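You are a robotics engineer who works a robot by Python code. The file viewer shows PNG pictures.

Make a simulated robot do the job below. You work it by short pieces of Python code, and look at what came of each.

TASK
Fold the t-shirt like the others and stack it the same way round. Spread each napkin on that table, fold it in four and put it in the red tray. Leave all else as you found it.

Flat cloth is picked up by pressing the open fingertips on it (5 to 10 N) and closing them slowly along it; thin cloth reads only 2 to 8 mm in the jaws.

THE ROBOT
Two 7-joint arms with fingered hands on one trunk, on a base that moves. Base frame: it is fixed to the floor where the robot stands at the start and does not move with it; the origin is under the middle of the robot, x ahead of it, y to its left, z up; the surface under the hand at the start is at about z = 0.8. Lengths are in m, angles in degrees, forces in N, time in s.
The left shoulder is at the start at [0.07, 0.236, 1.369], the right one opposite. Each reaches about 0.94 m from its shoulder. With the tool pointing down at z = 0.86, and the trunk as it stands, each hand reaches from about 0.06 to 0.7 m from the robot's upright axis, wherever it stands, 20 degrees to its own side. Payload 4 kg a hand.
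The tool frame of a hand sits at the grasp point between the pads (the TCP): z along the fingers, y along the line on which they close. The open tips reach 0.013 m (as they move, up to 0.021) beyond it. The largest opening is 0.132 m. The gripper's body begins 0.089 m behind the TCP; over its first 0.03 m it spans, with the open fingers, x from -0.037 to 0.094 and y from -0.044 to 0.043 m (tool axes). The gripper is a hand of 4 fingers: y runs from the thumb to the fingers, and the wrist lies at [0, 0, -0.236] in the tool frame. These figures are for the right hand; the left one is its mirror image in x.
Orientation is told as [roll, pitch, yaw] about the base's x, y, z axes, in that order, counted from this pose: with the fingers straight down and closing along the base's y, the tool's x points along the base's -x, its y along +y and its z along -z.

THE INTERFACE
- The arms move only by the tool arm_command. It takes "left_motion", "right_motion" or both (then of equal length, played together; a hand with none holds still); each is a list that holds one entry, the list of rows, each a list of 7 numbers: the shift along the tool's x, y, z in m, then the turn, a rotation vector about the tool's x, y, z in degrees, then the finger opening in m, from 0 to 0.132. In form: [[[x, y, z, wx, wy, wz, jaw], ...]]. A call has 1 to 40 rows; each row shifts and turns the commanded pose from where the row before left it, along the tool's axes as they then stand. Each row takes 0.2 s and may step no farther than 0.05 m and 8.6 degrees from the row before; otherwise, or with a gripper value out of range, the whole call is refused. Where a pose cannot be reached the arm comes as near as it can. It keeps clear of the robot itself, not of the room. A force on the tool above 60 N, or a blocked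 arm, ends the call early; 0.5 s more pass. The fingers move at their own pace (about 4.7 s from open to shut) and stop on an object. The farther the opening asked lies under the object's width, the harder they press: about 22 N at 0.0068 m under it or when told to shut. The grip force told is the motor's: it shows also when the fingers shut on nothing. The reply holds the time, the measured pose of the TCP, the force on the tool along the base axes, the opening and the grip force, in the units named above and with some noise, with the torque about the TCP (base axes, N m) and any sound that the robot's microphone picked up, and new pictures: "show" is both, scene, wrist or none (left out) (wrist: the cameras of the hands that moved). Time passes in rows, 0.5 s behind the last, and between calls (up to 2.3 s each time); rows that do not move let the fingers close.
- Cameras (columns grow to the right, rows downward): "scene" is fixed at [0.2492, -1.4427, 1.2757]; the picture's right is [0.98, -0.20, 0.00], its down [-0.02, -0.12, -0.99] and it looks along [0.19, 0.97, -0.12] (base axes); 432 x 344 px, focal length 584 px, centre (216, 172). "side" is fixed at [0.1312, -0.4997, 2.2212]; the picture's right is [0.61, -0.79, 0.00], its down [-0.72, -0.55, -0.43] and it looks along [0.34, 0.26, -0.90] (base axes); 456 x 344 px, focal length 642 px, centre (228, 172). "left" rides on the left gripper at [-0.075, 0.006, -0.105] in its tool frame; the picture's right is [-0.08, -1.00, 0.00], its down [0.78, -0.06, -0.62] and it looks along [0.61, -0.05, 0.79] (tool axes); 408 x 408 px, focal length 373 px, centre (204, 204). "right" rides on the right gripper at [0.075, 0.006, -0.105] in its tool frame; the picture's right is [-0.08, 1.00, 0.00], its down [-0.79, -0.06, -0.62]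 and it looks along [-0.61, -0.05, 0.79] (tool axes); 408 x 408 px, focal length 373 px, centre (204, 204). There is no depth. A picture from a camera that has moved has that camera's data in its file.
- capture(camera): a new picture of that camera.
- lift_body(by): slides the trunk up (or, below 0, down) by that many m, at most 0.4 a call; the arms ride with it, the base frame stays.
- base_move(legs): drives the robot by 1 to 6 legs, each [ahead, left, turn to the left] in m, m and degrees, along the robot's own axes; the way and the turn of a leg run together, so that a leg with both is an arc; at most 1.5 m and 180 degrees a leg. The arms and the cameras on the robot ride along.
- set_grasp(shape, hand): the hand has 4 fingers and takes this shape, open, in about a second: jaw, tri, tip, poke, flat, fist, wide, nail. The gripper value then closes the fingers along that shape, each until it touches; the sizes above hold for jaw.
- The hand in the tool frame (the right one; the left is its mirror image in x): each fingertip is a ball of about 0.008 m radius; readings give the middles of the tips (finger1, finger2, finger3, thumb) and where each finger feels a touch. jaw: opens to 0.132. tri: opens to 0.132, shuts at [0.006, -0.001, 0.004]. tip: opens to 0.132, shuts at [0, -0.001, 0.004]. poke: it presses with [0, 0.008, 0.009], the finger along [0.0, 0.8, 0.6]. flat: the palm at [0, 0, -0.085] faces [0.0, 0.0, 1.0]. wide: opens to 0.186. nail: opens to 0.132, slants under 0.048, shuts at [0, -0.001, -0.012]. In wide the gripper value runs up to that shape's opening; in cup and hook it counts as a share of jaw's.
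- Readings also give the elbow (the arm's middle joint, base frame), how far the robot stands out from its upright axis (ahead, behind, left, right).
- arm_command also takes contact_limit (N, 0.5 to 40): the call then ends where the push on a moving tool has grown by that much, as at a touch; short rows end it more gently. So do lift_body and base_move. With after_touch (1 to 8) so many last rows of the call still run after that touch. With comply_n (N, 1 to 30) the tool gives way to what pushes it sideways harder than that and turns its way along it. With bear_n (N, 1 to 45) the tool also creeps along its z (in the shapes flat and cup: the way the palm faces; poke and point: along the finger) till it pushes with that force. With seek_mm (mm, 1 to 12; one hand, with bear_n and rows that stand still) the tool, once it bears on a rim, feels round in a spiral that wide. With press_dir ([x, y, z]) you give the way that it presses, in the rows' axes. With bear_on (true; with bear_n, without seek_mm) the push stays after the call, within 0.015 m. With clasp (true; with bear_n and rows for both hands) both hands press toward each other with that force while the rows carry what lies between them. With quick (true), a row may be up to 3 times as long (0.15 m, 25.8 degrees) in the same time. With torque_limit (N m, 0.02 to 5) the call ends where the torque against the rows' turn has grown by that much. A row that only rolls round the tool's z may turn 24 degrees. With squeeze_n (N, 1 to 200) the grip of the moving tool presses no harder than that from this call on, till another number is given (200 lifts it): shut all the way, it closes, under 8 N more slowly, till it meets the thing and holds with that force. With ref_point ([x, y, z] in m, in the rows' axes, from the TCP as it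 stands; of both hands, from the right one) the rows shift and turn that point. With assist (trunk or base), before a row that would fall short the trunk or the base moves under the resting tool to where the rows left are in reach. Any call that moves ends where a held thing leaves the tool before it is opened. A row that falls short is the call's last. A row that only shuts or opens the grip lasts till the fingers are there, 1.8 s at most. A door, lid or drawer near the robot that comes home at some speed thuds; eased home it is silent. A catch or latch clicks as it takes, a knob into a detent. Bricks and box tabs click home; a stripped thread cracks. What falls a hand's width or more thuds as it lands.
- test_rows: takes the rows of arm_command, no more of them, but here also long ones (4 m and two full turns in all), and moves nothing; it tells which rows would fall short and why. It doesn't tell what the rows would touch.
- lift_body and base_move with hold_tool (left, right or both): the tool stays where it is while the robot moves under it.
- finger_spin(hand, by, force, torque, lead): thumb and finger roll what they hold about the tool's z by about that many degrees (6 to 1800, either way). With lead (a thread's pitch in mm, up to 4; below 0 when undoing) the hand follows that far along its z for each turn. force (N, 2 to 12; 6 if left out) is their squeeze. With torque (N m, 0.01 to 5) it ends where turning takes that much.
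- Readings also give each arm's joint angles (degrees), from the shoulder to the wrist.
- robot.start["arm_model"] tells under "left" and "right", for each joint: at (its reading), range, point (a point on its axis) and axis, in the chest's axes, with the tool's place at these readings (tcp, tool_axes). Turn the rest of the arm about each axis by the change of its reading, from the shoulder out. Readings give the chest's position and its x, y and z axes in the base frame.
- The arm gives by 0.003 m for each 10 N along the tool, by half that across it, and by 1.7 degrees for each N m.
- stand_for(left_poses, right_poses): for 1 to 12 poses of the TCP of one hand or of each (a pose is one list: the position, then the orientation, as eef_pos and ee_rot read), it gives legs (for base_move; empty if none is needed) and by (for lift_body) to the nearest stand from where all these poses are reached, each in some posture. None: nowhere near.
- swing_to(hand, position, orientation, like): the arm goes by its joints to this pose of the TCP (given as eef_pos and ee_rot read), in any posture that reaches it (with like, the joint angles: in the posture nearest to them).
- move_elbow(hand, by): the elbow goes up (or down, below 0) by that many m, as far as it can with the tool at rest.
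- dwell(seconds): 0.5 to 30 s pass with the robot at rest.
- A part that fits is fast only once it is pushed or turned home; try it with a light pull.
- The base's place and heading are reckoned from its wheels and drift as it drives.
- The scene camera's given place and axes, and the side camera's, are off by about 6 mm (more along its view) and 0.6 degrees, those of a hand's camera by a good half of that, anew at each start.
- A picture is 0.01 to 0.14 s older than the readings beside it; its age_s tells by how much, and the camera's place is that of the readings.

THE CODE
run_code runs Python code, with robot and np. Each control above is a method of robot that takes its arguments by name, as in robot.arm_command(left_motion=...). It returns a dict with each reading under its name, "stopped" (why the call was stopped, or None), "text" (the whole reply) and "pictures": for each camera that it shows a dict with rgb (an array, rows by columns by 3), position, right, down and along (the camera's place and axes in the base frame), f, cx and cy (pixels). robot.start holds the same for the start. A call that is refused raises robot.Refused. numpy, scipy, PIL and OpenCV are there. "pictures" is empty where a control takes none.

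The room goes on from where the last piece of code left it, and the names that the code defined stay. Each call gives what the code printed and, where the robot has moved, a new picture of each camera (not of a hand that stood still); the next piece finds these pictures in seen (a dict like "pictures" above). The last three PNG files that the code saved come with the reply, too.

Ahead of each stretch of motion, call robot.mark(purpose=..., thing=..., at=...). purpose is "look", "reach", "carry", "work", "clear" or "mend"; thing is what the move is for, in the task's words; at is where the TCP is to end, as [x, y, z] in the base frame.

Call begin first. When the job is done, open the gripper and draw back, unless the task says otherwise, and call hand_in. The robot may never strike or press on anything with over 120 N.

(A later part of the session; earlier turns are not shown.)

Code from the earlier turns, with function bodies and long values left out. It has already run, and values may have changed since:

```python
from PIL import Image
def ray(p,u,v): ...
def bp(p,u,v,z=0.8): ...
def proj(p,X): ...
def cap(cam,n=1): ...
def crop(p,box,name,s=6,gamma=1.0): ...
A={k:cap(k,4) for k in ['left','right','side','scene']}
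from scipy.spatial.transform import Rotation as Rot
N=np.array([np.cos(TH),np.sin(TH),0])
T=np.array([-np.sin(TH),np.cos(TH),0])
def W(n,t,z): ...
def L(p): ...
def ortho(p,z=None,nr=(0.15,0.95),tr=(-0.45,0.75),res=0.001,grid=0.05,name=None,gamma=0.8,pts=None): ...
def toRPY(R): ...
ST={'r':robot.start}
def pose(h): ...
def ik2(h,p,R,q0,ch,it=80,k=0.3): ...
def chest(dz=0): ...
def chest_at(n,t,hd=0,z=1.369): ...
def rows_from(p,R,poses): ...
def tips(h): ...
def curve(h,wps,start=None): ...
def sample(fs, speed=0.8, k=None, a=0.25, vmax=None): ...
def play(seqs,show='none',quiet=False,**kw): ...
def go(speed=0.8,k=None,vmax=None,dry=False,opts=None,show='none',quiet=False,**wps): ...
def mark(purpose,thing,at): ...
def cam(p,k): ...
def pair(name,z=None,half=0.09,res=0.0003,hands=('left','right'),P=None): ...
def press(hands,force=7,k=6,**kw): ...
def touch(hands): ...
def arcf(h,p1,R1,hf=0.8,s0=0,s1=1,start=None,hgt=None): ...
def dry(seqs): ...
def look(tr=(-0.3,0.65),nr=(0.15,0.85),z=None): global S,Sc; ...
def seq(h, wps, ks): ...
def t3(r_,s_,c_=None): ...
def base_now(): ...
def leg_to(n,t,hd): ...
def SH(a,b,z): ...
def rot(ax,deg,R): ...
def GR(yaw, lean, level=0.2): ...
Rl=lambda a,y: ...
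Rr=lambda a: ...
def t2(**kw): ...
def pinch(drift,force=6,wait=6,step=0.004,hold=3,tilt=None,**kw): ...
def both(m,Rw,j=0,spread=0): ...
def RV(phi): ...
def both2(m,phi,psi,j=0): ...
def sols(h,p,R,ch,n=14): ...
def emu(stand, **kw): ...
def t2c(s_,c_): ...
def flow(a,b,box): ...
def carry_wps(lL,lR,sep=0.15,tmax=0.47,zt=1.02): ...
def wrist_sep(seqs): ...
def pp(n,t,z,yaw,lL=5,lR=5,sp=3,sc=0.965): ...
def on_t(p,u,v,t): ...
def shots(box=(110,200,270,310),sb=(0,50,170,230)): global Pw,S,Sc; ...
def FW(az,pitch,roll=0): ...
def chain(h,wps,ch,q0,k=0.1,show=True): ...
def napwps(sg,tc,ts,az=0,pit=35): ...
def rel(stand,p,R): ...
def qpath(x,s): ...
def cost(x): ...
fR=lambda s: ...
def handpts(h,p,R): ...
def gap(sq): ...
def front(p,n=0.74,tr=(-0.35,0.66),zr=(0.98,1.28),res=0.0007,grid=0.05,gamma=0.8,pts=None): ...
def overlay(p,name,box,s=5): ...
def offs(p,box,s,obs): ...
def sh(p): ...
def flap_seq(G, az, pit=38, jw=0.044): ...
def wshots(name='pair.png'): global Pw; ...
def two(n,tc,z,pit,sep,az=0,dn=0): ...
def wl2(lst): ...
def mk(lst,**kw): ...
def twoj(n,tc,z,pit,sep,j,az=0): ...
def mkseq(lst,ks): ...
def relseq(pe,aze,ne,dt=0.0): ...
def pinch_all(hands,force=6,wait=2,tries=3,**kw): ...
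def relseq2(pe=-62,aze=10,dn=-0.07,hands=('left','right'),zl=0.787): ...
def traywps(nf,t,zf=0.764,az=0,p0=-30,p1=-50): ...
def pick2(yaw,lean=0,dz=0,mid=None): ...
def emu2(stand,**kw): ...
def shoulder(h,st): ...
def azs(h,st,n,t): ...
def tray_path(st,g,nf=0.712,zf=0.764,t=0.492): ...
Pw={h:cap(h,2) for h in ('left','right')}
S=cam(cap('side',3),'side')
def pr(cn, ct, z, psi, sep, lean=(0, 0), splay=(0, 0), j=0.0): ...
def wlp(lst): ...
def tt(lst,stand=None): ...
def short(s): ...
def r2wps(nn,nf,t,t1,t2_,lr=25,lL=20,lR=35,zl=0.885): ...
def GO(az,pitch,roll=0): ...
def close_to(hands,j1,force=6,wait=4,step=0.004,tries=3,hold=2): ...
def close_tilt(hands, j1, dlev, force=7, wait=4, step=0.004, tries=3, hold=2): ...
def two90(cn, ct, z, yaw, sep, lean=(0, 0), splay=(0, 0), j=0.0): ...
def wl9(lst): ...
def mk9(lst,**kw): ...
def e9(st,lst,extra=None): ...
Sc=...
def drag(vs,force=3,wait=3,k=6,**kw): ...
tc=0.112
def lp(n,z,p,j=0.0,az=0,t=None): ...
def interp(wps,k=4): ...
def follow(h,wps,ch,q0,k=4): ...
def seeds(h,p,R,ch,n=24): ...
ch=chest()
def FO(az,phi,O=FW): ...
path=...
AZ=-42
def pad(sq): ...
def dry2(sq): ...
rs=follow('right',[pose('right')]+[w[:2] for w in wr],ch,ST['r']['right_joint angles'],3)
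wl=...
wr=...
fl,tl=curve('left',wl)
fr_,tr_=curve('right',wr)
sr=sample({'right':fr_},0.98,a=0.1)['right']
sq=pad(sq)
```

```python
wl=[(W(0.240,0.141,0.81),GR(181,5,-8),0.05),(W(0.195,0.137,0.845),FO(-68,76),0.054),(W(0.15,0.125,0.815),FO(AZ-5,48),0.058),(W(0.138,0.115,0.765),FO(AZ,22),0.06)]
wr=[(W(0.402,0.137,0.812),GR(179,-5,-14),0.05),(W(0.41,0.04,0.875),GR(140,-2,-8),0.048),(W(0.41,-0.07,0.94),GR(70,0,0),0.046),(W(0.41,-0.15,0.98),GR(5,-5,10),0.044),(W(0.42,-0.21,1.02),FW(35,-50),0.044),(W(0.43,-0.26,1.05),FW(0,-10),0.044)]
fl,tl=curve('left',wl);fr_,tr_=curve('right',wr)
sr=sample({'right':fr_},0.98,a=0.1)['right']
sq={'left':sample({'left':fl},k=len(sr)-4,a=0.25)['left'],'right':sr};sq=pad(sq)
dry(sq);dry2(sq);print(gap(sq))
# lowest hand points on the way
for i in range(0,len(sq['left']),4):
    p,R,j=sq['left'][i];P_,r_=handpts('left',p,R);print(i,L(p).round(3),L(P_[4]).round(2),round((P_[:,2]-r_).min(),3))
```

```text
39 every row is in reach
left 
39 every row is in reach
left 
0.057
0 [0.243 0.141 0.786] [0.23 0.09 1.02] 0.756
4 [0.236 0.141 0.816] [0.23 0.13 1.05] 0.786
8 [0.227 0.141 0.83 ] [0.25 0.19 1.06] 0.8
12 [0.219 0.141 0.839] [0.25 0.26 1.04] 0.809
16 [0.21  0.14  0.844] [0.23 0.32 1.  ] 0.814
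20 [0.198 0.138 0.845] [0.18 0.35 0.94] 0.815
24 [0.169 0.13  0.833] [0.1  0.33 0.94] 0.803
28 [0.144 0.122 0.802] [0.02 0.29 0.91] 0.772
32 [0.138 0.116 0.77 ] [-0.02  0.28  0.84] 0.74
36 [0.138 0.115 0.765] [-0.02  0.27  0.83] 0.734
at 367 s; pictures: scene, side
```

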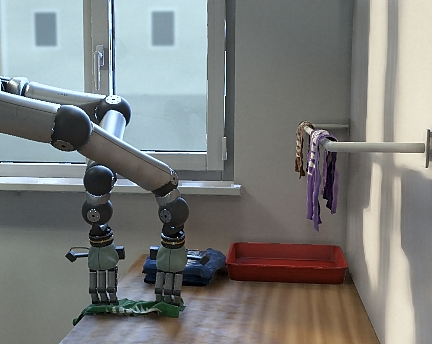

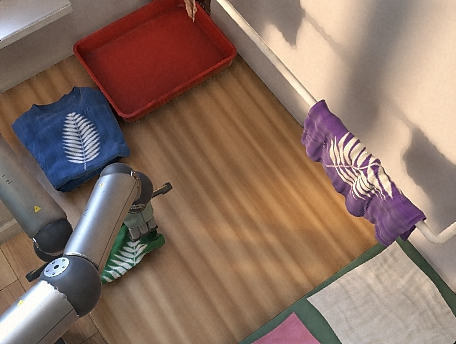

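```python
def elb(h,ps,q0=None,ch=None,every=3):
    q=np.array(ST['r'][h+'_joint angles'] if q0 is None else q0,float);ch=ch or chest();out=[]
    for i,(p,R,*_) in enumerate(ps):
        q,e,P,mg=ik2(h,p,R,q,ch,it=14,k=0.05)
        if i%every==0 or i==len(ps)-1:print(i,q.round().astype(int),round(e,3),'elb',L(P[3]).round(2))
    return q
elb('left',sq['left'])
wl=[(W(0.240,0.141,0.81),GR(183,5,-6),0.05),(W(0.195,0.132,0.845),FO(-42,82)@Rot.from_euler('z',40,degrees=True).as_matrix(),0.054),(W(0.15,0.12,0.815),FO(AZ,48),0.058),(W(0.138,0.115,0.765),FO(AZ,22),0.06)]
print(toRPY(wl[1][1]),toRPY(wl[0][1]),toRPY(wl[2][1]))
fl,tl=curve('left',wl);print(tl)
sq=pad({'left':sample({'left':fl},k=len(sr)-6,a=0.25)['left'],'right':sr})
elb('left',sq['left']);dry(sq)
```

```text
0 [  84    4 -123   93  -68  -12   88] 0.0 elb [0.21 0.31 1.25]
3 [  85   11 -118  100  -68  -13   90] 0.0 elb [0.21 0.36 1.26]
6 [  83   22 -112  102  -64   -8   90] 0.0 elb [0.19 0.41 1.25]
9 [  78   33 -106  104  -58   -1   90] 0.0 elb [0.16 0.47 1.23]
12 [ 71  42 -99 104 -51   6  92] 0.0 elb [0.12 0.52 1.2 ]
15 [ 61  49 -93 104 -42  13  96] 0.0 elb [0.07 0.55 1.18]
18 [ 49  55 -87 103 -31  20 101] 0.0 elb [0.02 0.57 1.15]
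21 [ 36  58 -82 104 -18  23 106] 0.0 elb [-0.02  0.58  1.13]
24 [ 28  61 -82 116  -7   3  91] 0.0 elb [-0.05  0.59  1.13]
27 [ 17  59 -84 119  12  -9  67] 0.0 elb [-0.09  0.58  1.11]
30 [  8  52 -85 110  28   0  48] 0.0 elb [-0.11  0.55  1.07]
33 [  3  47 -84 103  34   7  42] 0.0 elb [-0.13  0.53  1.04]
36 [  2  47 -83 103  34   7  41] 0.0 elb [-0.13  0.53  1.04]
38 [  2  47 -82 103  33   7  40] 0.0 elb [-0.13  0.53  1.04]
[  35.891   -24.717  -158.3931] [ -6.    5.  165.8] [  50.4656  -29.819  -138.2685]
14.911571860308058
0 [  84    4 -123   93  -68  -12   88] 0.0 elb [0.21 0.31 1.25]
3 [  85   11 -118  100  -68  -15   90] 0.0 elb [0.21 0.36 1.26]
6 [  83   21 -113  105  -63  -14   91] 0.0 elb [0.19 0.41 1.25]
9 [  79   32 -108  110  -57  -13   91] 0.0 elb [0.16 0.47 1.23]
12 [  72   42 -102  114  -50  -12   90] 0.0 elb [0.12 0.52 1.21]
15 [ 63  50 -97 116 -40  -9  89] 0.0 elb [0.07 0.56 1.19]
18 [ 53  57 -93 119 -27  -9  87] 0.0 elb [0.02 0.58 1.17]
21 [ 37  60 -92 123  -6 -17  80] 0.0 elb [-0.03  0.59  1.14]
24 [ 22  58 -92 122  17 -17  67] 0.0 elb [-0.07  0.58  1.11]
27 [ 13  53 -92 113  31  -6  51] 0.0 elb [-0.1   0.56  1.07]
30 [  8  48 -90 104  37   4  44] 0.0 elb [-0.11  0.54  1.05]
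33 [  6  47 -88 102  37   6  42] 0.0 elb [-0.12  0.53  1.04]
36 [  5  47 -86 102  36   7  42] 0.0 elb [-0.12  0.53  1.04]
38 [  4  47 -85 102  35   7  41] 0.0 elb [-0.13  0.53  1.04]
39 every row is in reach
left
at 367 s; pictures: scene, side
```

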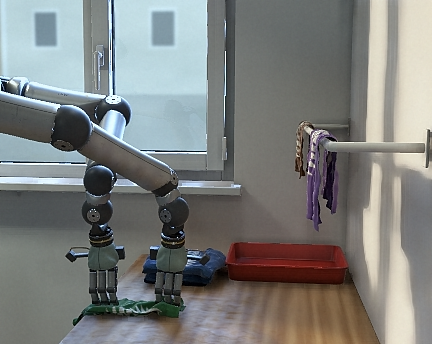

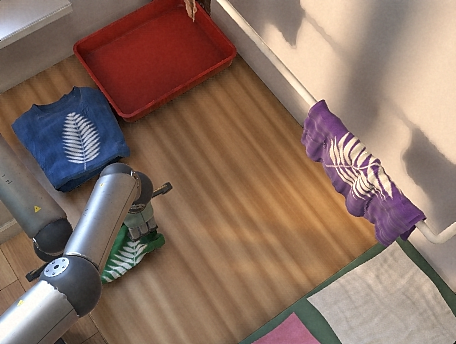

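```python
AZ=42
wl=[(W(0.241,0.141,0.812),GR(181,5,-8),0.05),(W(0.28,0.17,0.91),GR(186,2,6),0.052),(W(0.40,0.14,1.01),FW(-62,-52),0.055),(W(0.45,0.19,1.03),FW(-38,-28),0.058),(W(0.40,0.30,1.0),FW(-12,-20),0.06)]
wr=[(W(0.402,0.137,0.812),GR(179,-5,-14),0.05),(W(0.405,0.02,0.87),GR(140,-2,-8),0.052),(W(0.36,-0.09,0.90),GR(70,0,0),0.054),(W(0.28,-0.07,0.90),GR(5,0,15),0.056),(W(0.19,0.02,0.865),FW(62,-42),0.058),(W(0.145,0.095,0.81),FO(AZ+3,36),0.06),(W(0.138,0.113,0.765),FO(AZ,22),0.06)]
fl,tl=curve('left',wl);fr_,tr_=curve('right',wr);print(tl,tr_)
sr=sample({'right':fr_},0.98,a=0.1)['right']
sq=pad({'left':sample({'left':fl},k=len(sr)-4,a=0.3)['left'],'right':sr})
dry(sq);dry2(sq);print(gap(sq))
elb('left',sq['left']);elb('right',sq['right'])
fold=[(W(n,tc,z),FO(AZ,p),0.05) for n,z,p in path]
print(short(emu2(base_now(),right=wr+fold[1:])))
print(short(emu2(base_now(),left=wl+[(W(0.2,0.2,0.9),FW(-15,-25),0.06),(W(0.14,0.115,0.765),FW(-15,-20),0.06),(W(0.19,0.115,0.765),FW(-15,-20),0.06)])))
```

```text
14.352190787673942 32.59924725003031
36 every row is in reach
left 
36 every row is in reach
left 
0.057
0 [  84    4 -123   93  -68  -12   88] 0.0 elb [0.21 0.31 1.25]
3 [  86   10 -119  100  -69  -14   89] 0.0 elb [0.21 0.35 1.26]
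6 [  92   23 -113  108  -67   -8   85] 0.0 elb [0.19 0.42 1.3 ]
9 [  95   34 -107  108  -62   -1   81] 0.0 elb [0.16 0.48 1.32]
12 [  93   39 -100  105  -56    1   82] 0.0 elb [0.15 0.5  1.31]
15 [ 88  43 -94 102 -47   1  83] 0.0 elb [0.13 0.52 1.29]
18 [ 81  49 -90 105 -37  -7  84] 0.0 elb [0.1  0.55 1.26]
21 [ 72  55 -86 109 -22 -15  82] 0.0 elb [0.07 0.57 1.23]
24 [ 63  59 -85 116  -8 -28  79] 0.0 elb [0.03 0.59 1.21]
27 [ 54  65 -85 121  10 -36  71] 0.0 elb [-0.01  0.6   1.2 ]
30 [ 47  67 -85 123  21 -39  64] 0.0 elb [-0.03  0.61  1.19]
33 [ 45  67 -83 123  22 -39  64] 0.0 elb [-0.03  0.61  1.19]
35 [ 44  67 -82 123  21 -39  63] 0.0 elb [-0.03  0.61  1.19]
0 [  80   -7 -123   44  -50   25 -115] 0.0 elb [ 0.22 -0.09  1.23]
3 [  84    9 -110   64  -58   10 -100] 0.0 elb [ 0.23 -0.18  1.26]
6 [  85   20 -105   77  -65   -1  -76] 0.0 elb [ 0.23 -0.24  1.27]
9 [  86   26 -102   83  -70   -3  -51] 0.0 elb [ 0.22 -0.28  1.27]
12 [  88   31 -103   88  -74   -2  -26] 0.0 elb [ 0.21 -0.31  1.28]
15 [  89   34 -104   92  -74    0    0] 0.0 elb [ 0.2  -0.32  1.29]
18 [  87   39 -103   99  -71    2   25] 0.0 elb [ 0.18 -0.35  1.28]
21 [  84   45 -100  107  -66    0   51] 0.0 elb [ 0.16 -0.38  1.27]
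24 [ 73  57 -96 121 -50 -10  65] 0.0 elb [ 0.11 -0.44  1.24]
27 [ 49  62 -96 130 -13 -26  57] 0.0 elb [ 0.04 -0.46  1.18]
30 [ 27  54 -96 125  19 -24  49] 0.0 elb [ 0.   -0.43  1.1 ]
33 [ 11  39 -94 108  41 -10  43] 0.0 elb [-0.05 -0.37  1.02]
35 [  7  34 -93  98  46  -3  38] 0.0 elb [-0.07 -0.34  1.  ]
right : row 11, 12, 13, 14 (row 11: the arm would meet the other arm; short by 0.011 m and 6.0 degrees 
left : row 3, 4, 5 (row 3: the arm would meet the other arm; short by 0.085 m and 20.0 degrees
at 367 s; pictures: scene, side
```

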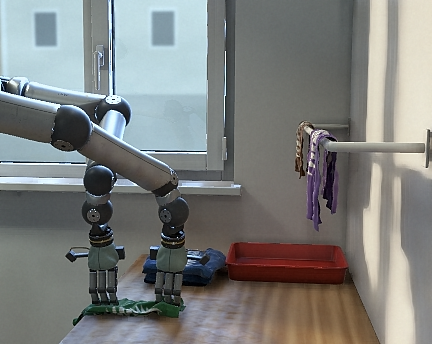

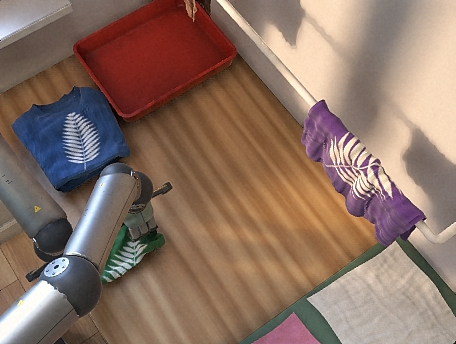

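```python
wl=[(W(0.241,0.141,0.812),GR(181,5,-8),0.05),(W(0.30,0.16,0.89),GR(188,0,6),0.05),(W(0.45,0.15,0.95),FW(-58,-50),0.048),(W(0.56,0.20,0.95),FW(-15,-15),0.044)]
fl,tl=curve('left',wl)
sq=pad({'left':sample({'left':fl},k=len(sr)-6,a=0.3)['left'],'right':sr})
dry(sq);print(gap(sq))
elb('left',sq['left'])
print(t2(left=wl+[wl[-1]]*(len(wr+fold[1:])-len(wl)),right=wr+fold[1:])[:300])
# right hand to the tray from candidate stands
for st in ((-0.035,0.12,25),(-0.035,0.18,25),(-0.035,0.15,15)):
  for cz in (1.30,1.22):
    c=chest_at(*st,z=cz);print(st,cz)
    chain('right',[('touchF',W(0.835,0.49,0.88),FO(42,50)),('relF',W(0.725,0.49,0.795),FO(42,50)),('relN',W(0.60,0.49,0.795),FO(42,60))],c,[30,30,-90,60,20,0,60])
```

```text
36 every row is in reach
left 
0.057
0 [  84    4 -123   93  -68  -12   88] 0.0 elb [0.21 0.31 1.25]
3 [  87   11 -118  101  -69  -13   89] 0.0 elb [0.21 0.35 1.27]
6 [  91   23 -112  101  -65   -4   82] 0.0 elb [0.19 0.42 1.3 ]
9 [  90   32 -106   98  -59    0   78] 0.0 elb [0.17 0.47 1.3 ]
12 [ 86  36 -99  93 -51   1  77] 0.0 elb [0.15 0.49 1.28]
15 [ 79  40 -93  90 -40   0  76] 0.0 elb [0.14 0.51 1.24]
18 [ 71  42 -89  92 -28 -10  76] 0.0 elb [0.12 0.52 1.21]
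21 [ 63  42 -85  92 -12 -19  73] 0.0 elb [0.1  0.52 1.18]
24 [ 56  40 -84  89   5 -25  69] 0.0 elb [0.09 0.51 1.14]
27 [ 51  37 -82  86  16 -27  65] 0.0 elb [0.09 0.49 1.12]
30 [ 50  36 -81  86  18 -28  63] 0.0 elb [0.09 0.49 1.11]
33 [ 49  36 -79  86  18 -27  62] 0.0 elb [0.08 0.49 1.11]
35 [ 48  36 -78  86  17 -27  62] 0.0 elb [0.08 0.49 1.11]
every row is in reach
(-0.035, 0.12, 25) 1.3
  r touchF   [  74   -1 -127   19   -1   11  156] e0.065 elb [0.41 0.1  1.19] wr [0.72 0.33 1.01] mg 16
  r relF     [  62   -3 -108   19   -2    4  132] e0.023 elb [0.38 0.11 1.13] wr [0.61 0.33 0.93] mg 17
  r relN     [ 47   8 -68  53 -16 -20 103] e0.000 elb [0.37 0.03 1.08] wr [0.51 0.33 0.95] mg 31
(-0.035, 0.12, 25) 1.22
  r touchF   [  74   -8 -137    2   -1   24  165] e0.039 elb [0.39 0.14 1.11] wr [0.72 0.33 1.01] mg 0
  r relF     [ -17   25  147    2  -84   51 -172] e1.353 elb [ 0.09 -0.26  0.93] wr [0.61 0.33 0.93] mg 0
  r relN     [  93   -1 -147   69    2  -15 -172] e0.028 elb [0.43 0.11 1.22] wr [0.51 0.33 0.95] mg 0
(-0.035, 0.18, 25) 1.3
  r touchF   [  72    4 -123   19   -1   15  149] e0.036 elb [0.42 0.14 1.18] wr [0.72 0.33 1.01] mg 17
  r relF     [ 55   6 -75  28 -10   0  99] e0.000 elb [0.39 0.11 1.11] wr [0.61 0.33 0.93] mg 26
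  r relN     [ 39  17 -58  66 -19 -24  97] e0.000 elb [0.36 0.02 1.05] wr [0.51 0.33 0.95] mg 40
(-0.035, 0.18, 25) 1.22
  r touchF   [  76   -2 -133    7   -1   25  159] e0.008 elb [0.41 0.17 1.11] wr [0.72 0.33 1.01] mg 5
  r relF     [  49    0  118    2  -84   91 -172] e0.677 elb [0.36 0.08 0.98] wr [0.61 0.33 0.93] mg 0
  r relN     [  63  -17   87    2  -84  115 -172] e0.463 elb [0.37 0.19 1.07] wr [0.51 0.33 0.95] mg 0
(-0.035, 0.15, 15) 1.3
  r touchF   [  75   -9 -129   19    0   12  155] e0.089 elb [0.38 0.1  1.19] wr [0.72 0.33 1.01] mg 14
  r relF     [  63  -10 -117   19   -1    5  137] e0.044 elb [0.35 0.11 1.14] wr [0.61 0.33 0.93] mg 13
  r relN     [ 50  -2 -73  44 -18 -14 101] e0.000 elb [0.34 0.05 1.09] wr [0.51 0.33 0.95] mg 21
(-0.035, 0.15, 15) 1.22
  r touchF   [  75  -16 -137    2   -1   25  164] e0.064 elb [0.36 0.13 1.11] wr [0.72 0.33 1.01] mg 0
  r relF     [  71  -12 -127   20   -3    8  150] e0.008 elb [0.36 0.12 1.09] wr [0.61 0.33 0.93] mg 11
  r relN     [ 54   4 -70  60 -26 -24 109] e0.000 elb [0.37 0.02 1.03] wr [0.51 0.33 0.95] mg 27
at 367 s; pictures: scene, side
```

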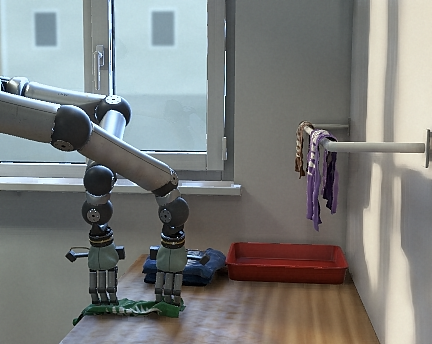

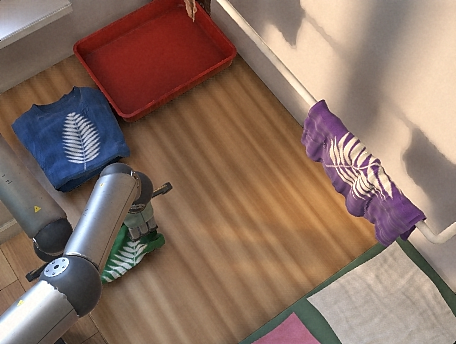

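```python
mark('reach','green napkin',W(0.138,0.113,0.765))
r=play(sq)
print(L(np.array(r['left_elbow'])),L(np.array(r['right_elbow'])))
look(tr=(-0.3,0.3),nr=(0.1,0.55));wshots()
```

```text
left ntz [0.5605 0.2014 0.9485] rpy [74.8, 0.2, -122.1] F [1.0, -0.5, -1.6] w 0.0436 gf 0.0 q [63, 37, -102, 86, 23, -31, 76]
right ntz [0.1368 0.1133 0.7647] rpy [73.7, 14.8, -67.4] F [1.3, -3.1, -1.0] w 0.0591 gf 0.1 q [12, 33, -101, 97, 52, -5, 41]
clock 374.5 base [-0.1684, 0.1139, -14.2] chest z 1.3026
[0.1156 0.4921 1.163 ] [-0.0475 -0.3338  0.9987]
at 375 s; pictures: scene, right, left, side, o_side.png, scene_c.png, pair.png
```

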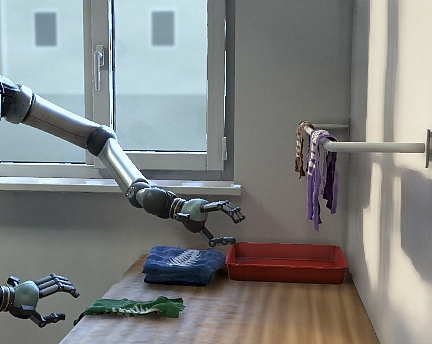

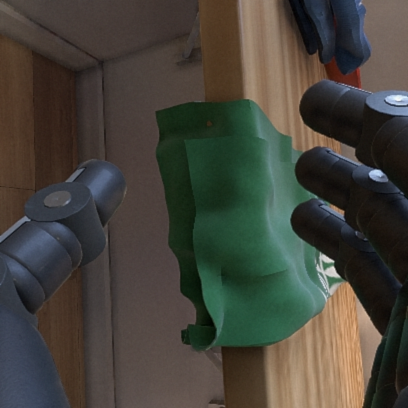

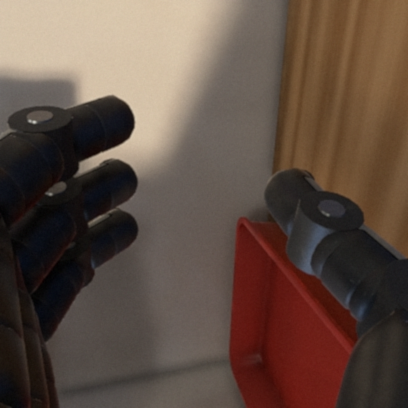

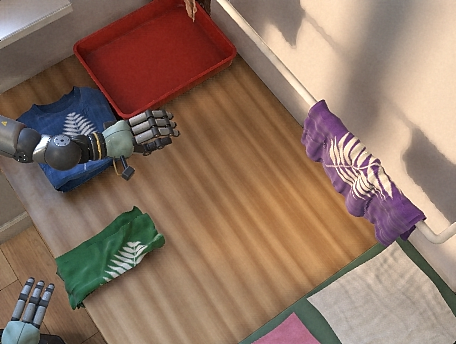

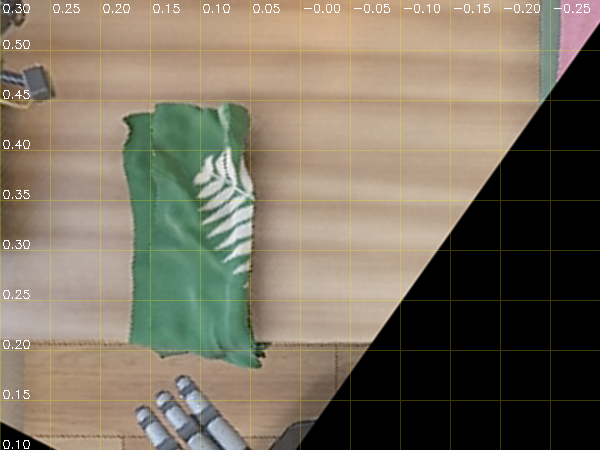

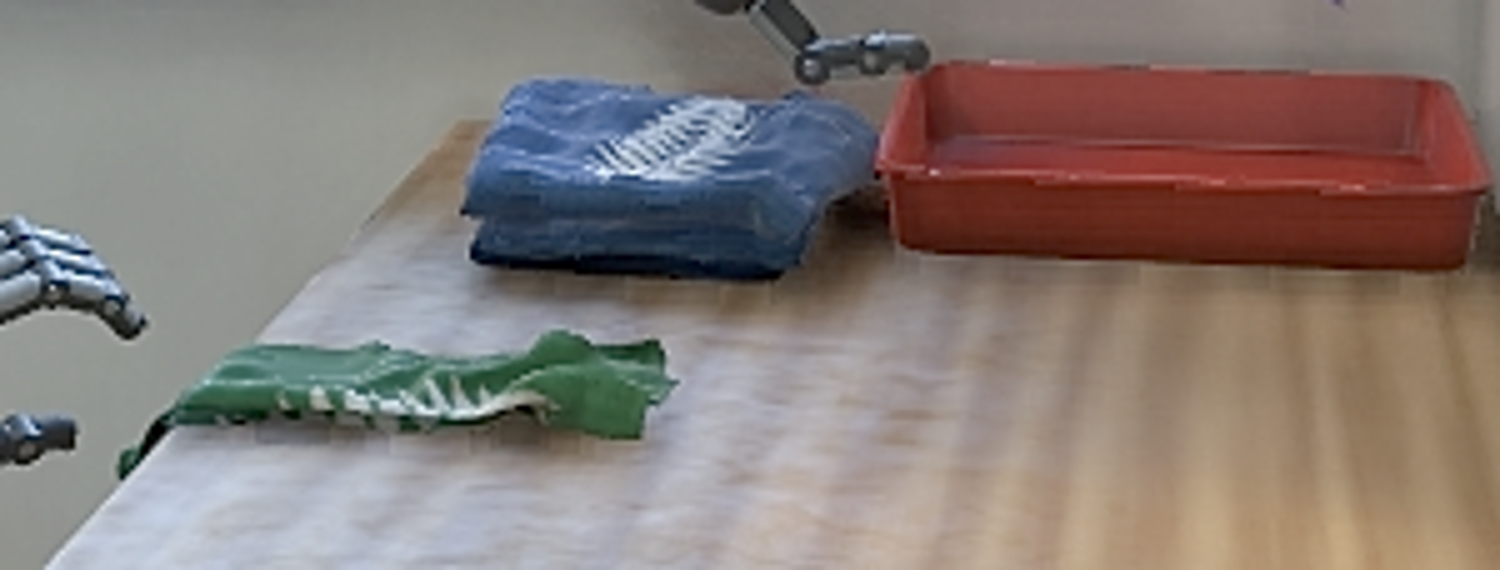

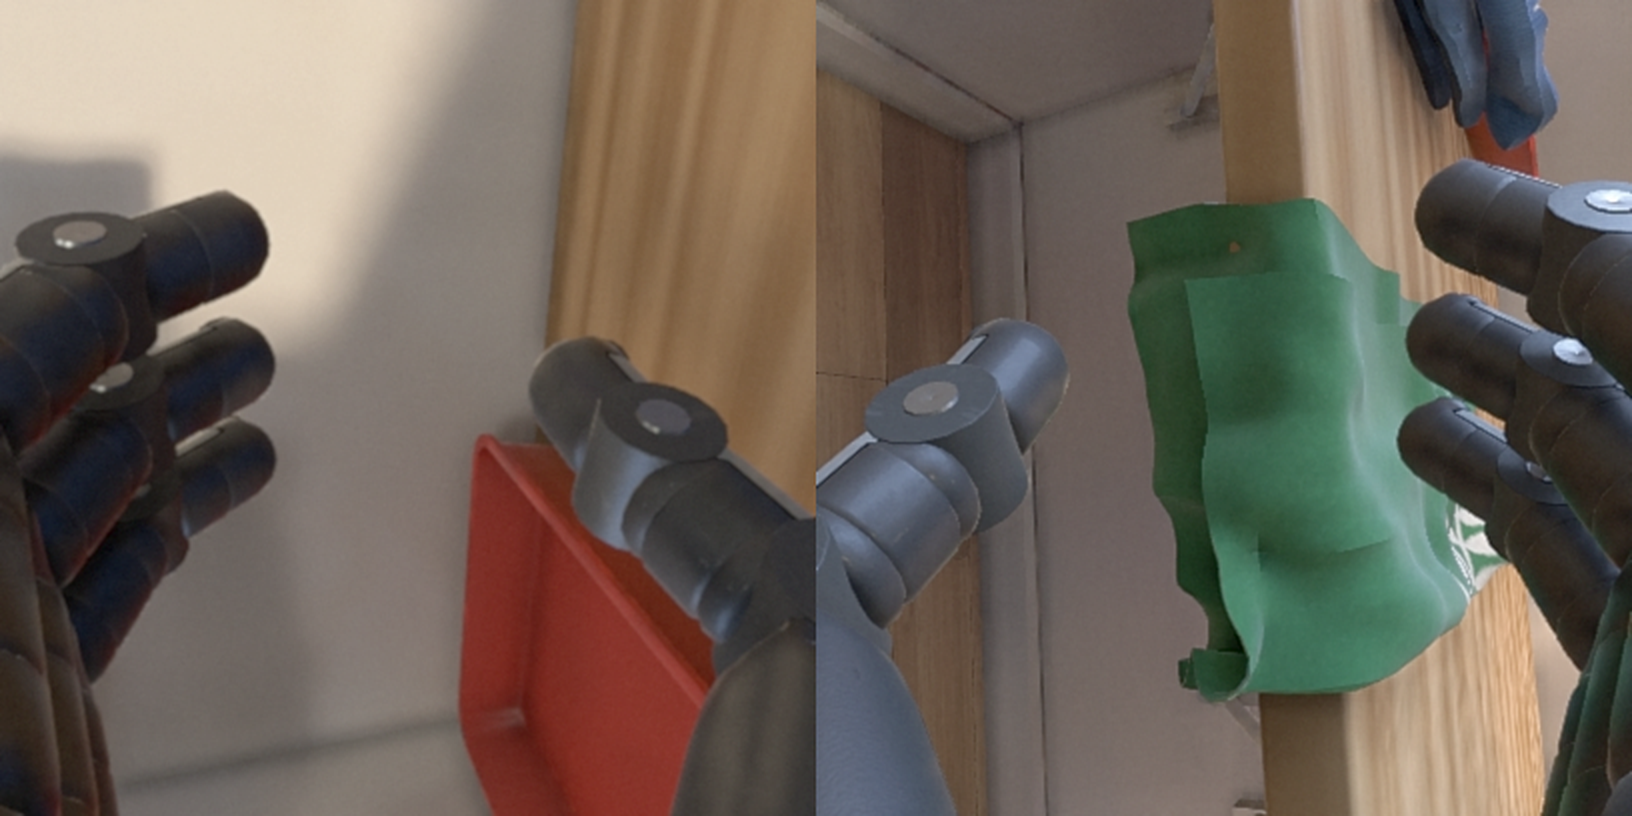

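```python
def ispic(v): return isinstance(v,dict) and 'rgb' in v
found=[]
for k,v in list(globals().items()):
    if ispic(v):found.append((k,v))
    elif isinstance(v,dict):
        for k2,v2 in v.items():
            if ispic(v2):found.append((k+'.'+str(k2),v2))
    elif isinstance(v,(list,tuple)):
        for i,v2 in enumerate(v):
            if ispic(v2):found.append((k+'[%d]'%i,v2))
X=W(0.24,-0.25,0.76);good=[]
for k,p in found:
    u=proj(p,X);a=(X-np.array(p['position']))@np.array(p['along']);h_,w_=p['rgb'].shape[:2]
    ok=a>0 and -20<u[0]<w_+20 and -20<u[1]<h_+20
    if ok:good.append((k,p));print(k,L(np.array(p['position'])).round(2),u.round())
print(len(found))
ims=[np.array(Image.fromarray(A[h]['rgb']).resize((816,816),Image.LANCZOS)) for h in('left','right')]
Image.fromarray(np.hstack(ims)).save('startw.png')
if good:Image.fromarray(np.hstack([ortho(p,z=0.76,nr=(0.1,0.55),tr=(-0.45,-0.05),res=0.001) for k,p in good[:4]])).save('corner.png')
```

```text
seen.scene [ 0.66 -1.3   1.28] [ 56. 363.]
A.left [0.53 0.18 1.4 ] [345. 176.]
A.scene [ 0.66 -1.3   1.28] [ 56. 363.]
C.left [0.53 0.18 1.4 ] [346. 179.]
Lf [0.35 0.39 1.05] [111. 354.]
C8 [ 0.66 -1.3   1.28] [ 56. 363.]
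27
at 375 s; pictures: startw.png, corner.png
```

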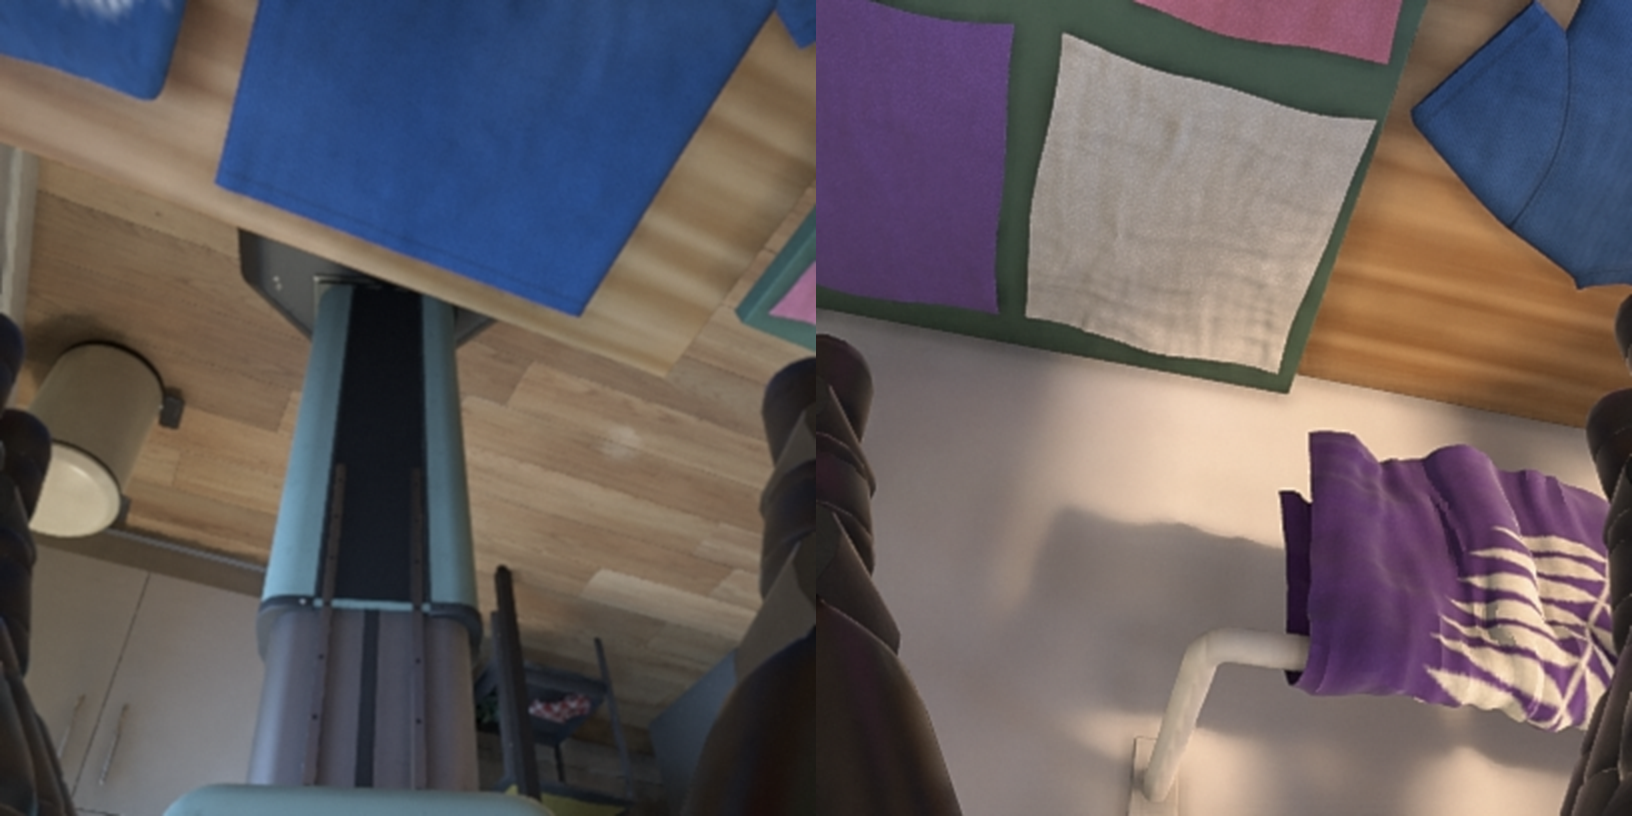

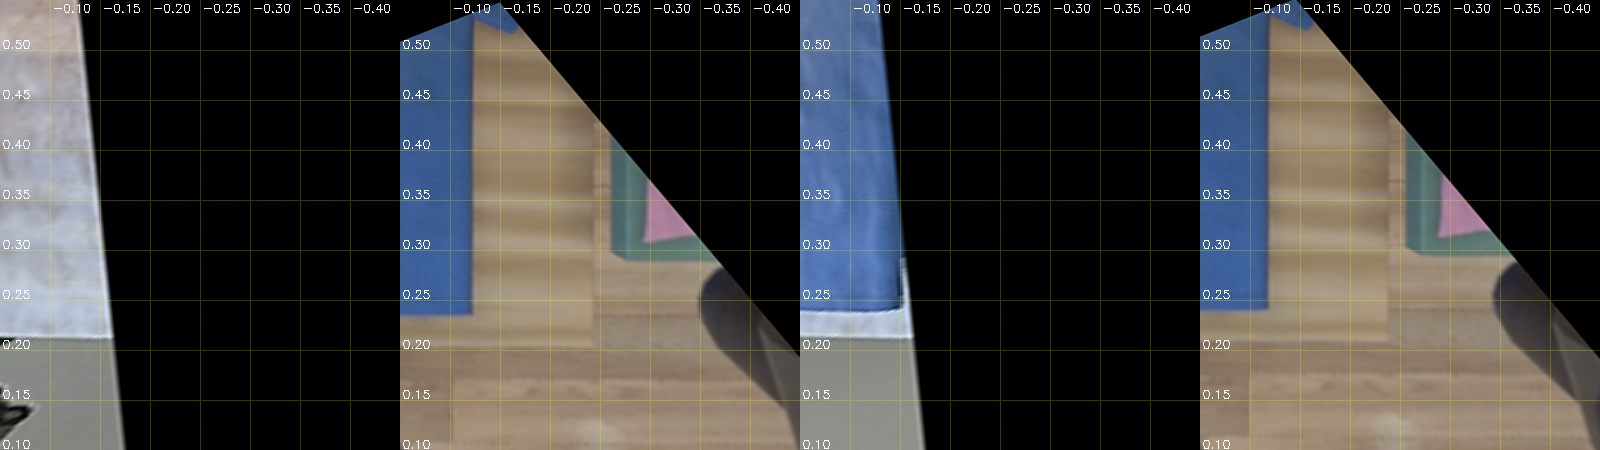

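```python
p=Pw['right']
print('cam',L(np.array(p['position'])).round(3))
def onplane(p,u,v,n):
    o,d=ray(p,u,v);s=(n-L(o)[0])/(d@N);return L(o+s*d)
for u,v in(((1297-816)/2,20/2),((1302-816)/2,170/2),((1343-816)/2,720/2),((1347-816)/2,800/2)):print('top edge',L(bp(p,u,v,0.76)).round(3))
for n in(0.2,0.205,0.21):
    print(n,'top',onplane(p,(1300-816)/2,50,n).round(3),onplane(p,(1345-816)/2,380,n).round(3),'lower',onplane(p,(1220-816)/2,50,n).round(3),onplane(p,(1263-816)/2,380,n).round(3))
a=front(p,n=0.203,tr=(0.0,0.22),zr=(0.67,0.80),res=0.00025,grid=0.01,gamma=0.7)
Image.fromarray(a).save('fr.png')
overlay(Sc,'ov.png',(0,260,130,344),10)
overlay(S,'ov2.png',(0,230,130,344),9)
print(L(tips('right')))
```

```text
cam [0.02  0.098 0.817]
top edge [0.209 0.216 0.76 ]
top edge [0.203 0.172 0.76 ]
top edge [0.202 0.033 0.76 ]
top edge [0.2   0.014 0.76 ]
0.2 top [0.2   0.189 0.762] [0.2   0.024 0.76 ] lower [0.2   0.195 0.739] [0.2   0.022 0.739]
0.205 top [0.205 0.192 0.76 ] [0.205 0.022 0.759] lower [0.205 0.198 0.737] [0.205 0.019 0.737]
0.21 top [0.21  0.194 0.759] [0.21  0.02  0.757] lower [0.21  0.201 0.735] [0.21  0.017 0.734]
[[0.1403 0.1337 0.8036]
 [0.1538 0.1165 0.7979]
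 [0.168  0.0993 0.7912]
 [0.124  0.1153 0.7277]]
at 375 s; pictures: fr.png, ov.png, ov2.png
```

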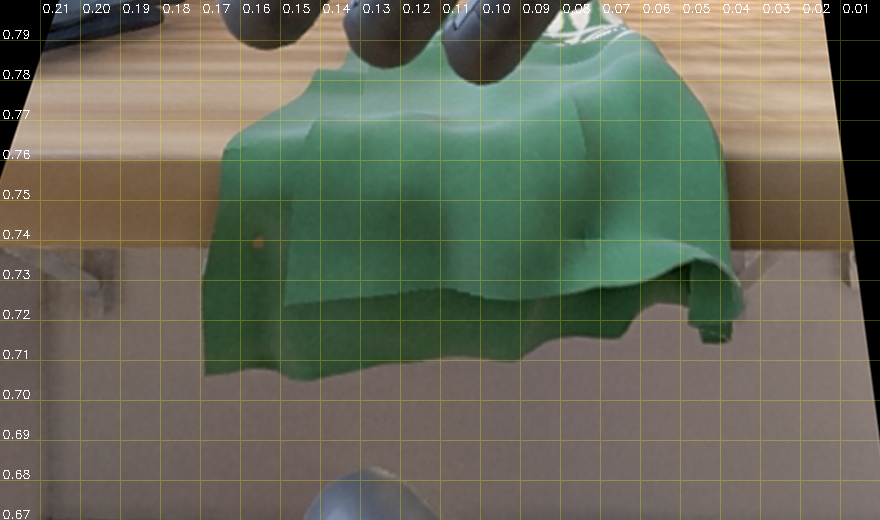

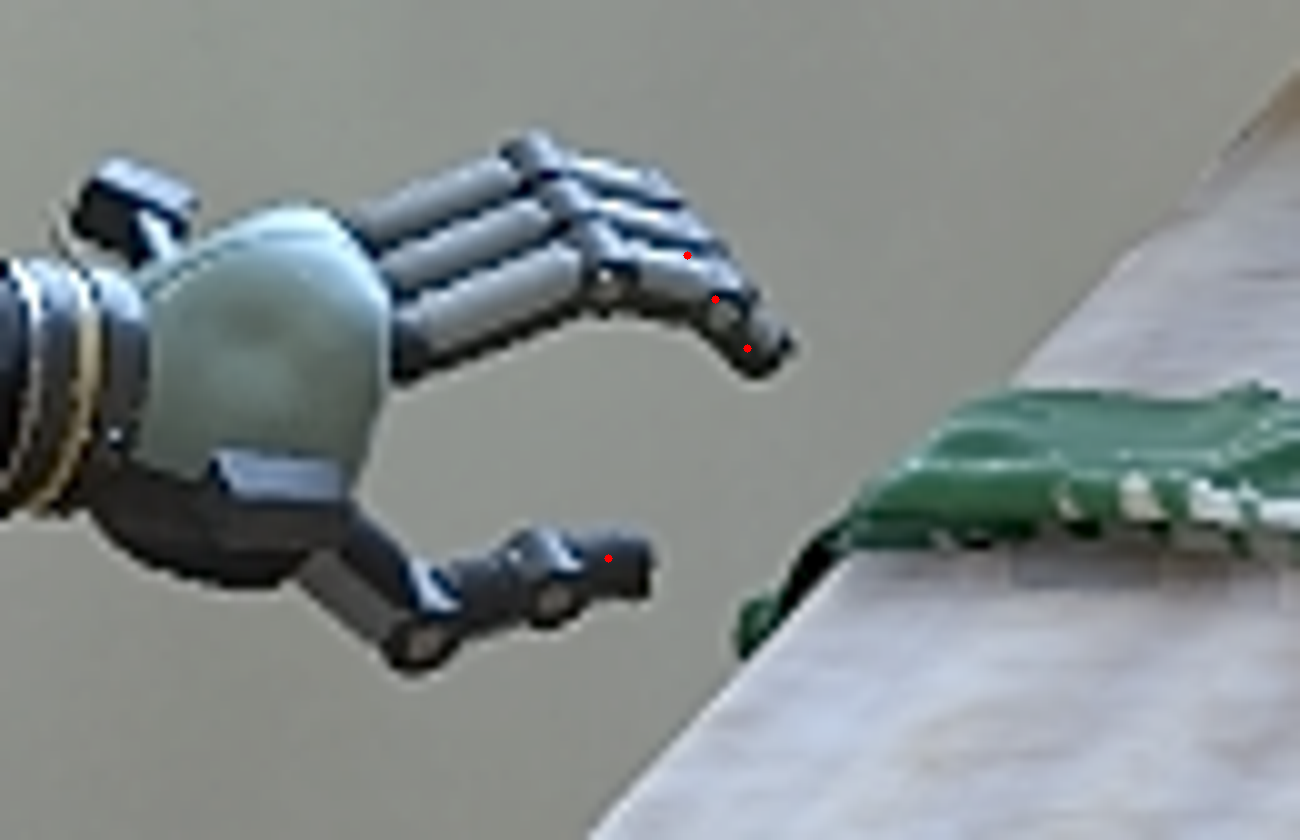

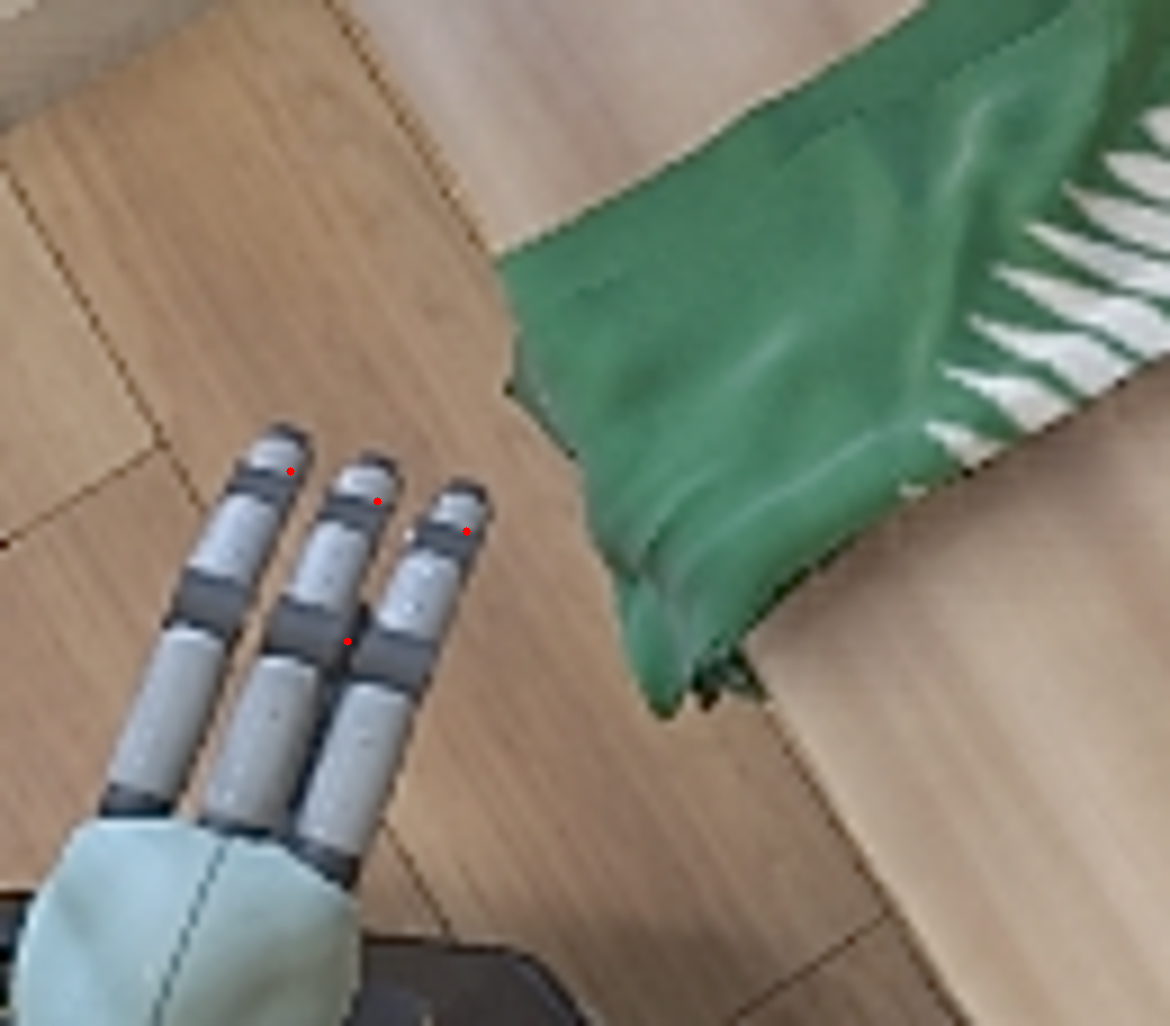

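```python
def thumb_pose(th,R,j): return (th-R@np.array([0,-(j/2+0.010),0.004]),R,j)
def scoop(tp,az,zb,ne=0.203,phi=12,j0=0.086,nin=0.014):
    # thumb goes under the lower edge (zb) of an end hanging over the front edge (ne) and lifts it level
    R=FO(az,phi)
    k=[(ne-0.04,zb-0.015,j0),(ne+nin,zb-0.015,j0),(ne+nin-0.001,zb+0.004,j0-0.008),(ne-0.006,0.724,j0-0.022),(ne-0.016,0.741,j0-0.04),(ne-0.014,0.755,j0-0.06),(ne-0.013,0.758,0.0)]
    return [thumb_pose(W(n,tp,z),R,j) for n,z,j in k]
ws=scoop(0.101,42,0.708)
for p,R,j in ws:
    f3=p+R@np.array([-0.023,j/2+0.008,0.005]);print(L(p).round(3),j,'finger3',L(f3).round(3))
fo=[(W(n,0.101,z),FO(42,ph),0.0) for n,z,ph in((0.175,0.80,25),(0.135,0.855,50),(0.125,0.872,62),(0.17,0.875,88),(0.245,0.845,115),(0.275,0.797,135),(0.33,0.80,130))]
print(short(t2(right=ws+fo)))
```

```text
[0.171 0.098 0.745] 0.086 finger3 [0.2   0.085 0.791]
[0.225 0.098 0.745] 0.086 finger3 [0.254 0.085 0.791]
[0.223 0.098 0.761] 0.07799999999999999 finger3 [0.252 0.085 0.803]
[0.203 0.098 0.766] 0.064 finger3 [0.23  0.085 0.801]
[0.191 0.098 0.774] 0.04599999999999999 finger3 [0.216 0.085 0.8  ]
[0.191 0.098 0.778] 0.025999999999999995 finger3 [0.214 0.085 0.795]
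[0.189 0.098 0.768] 0.0 finger3 [0.21  0.085 0.772]
every row is in reach
at 375 s; pictures: scene, side
```

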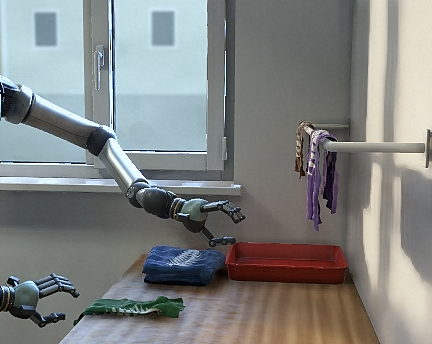

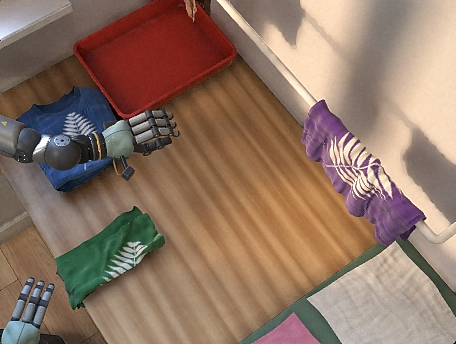

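```python
mark('reach','green napkin',ws[-1][0])
sq={'right':seq('right',ws[:6],[5,3,2,3,4,4])}
r=play(sq);touch(['right'])
wshots();Sc=cam(cap('scene',3),'scene');crop(Sc,(20,250,200,344),'scene_c.png',8,0.7)
```

```text
left ntz [0.5606 0.2015 0.9484] rpy [74.8, 0.2, -122.1] F [1.3, -0.7, -1.8] w 0.0436 gf 0.1 q [63, 37, -102, 86, 23, -31, 76]
right ntz [0.1912 0.099  0.7773] rpy [80.8, 7.9, -65.5] F [1.2, -3.1, -1.2] w 0.0271 gf 0.1 q [16, 33, -100, 92, 53, 2, 40]
clock 379.2 base [-0.1684, 0.1139, -14.2] chest z 1.3021
right [] M tool [-0.125  0.579 -0.009] F tool [-3.5 -0.8 -0.1]
[[0.1976 0.102  0.7949]
 [0.1893 0.1    0.759 ]] [[0.0004, 0.0186, 0.0039], [-0.0005, -0.0183, 0.0022]]
at 380 s; pictures: scene, right, side, pair.png, scene_c.png
```

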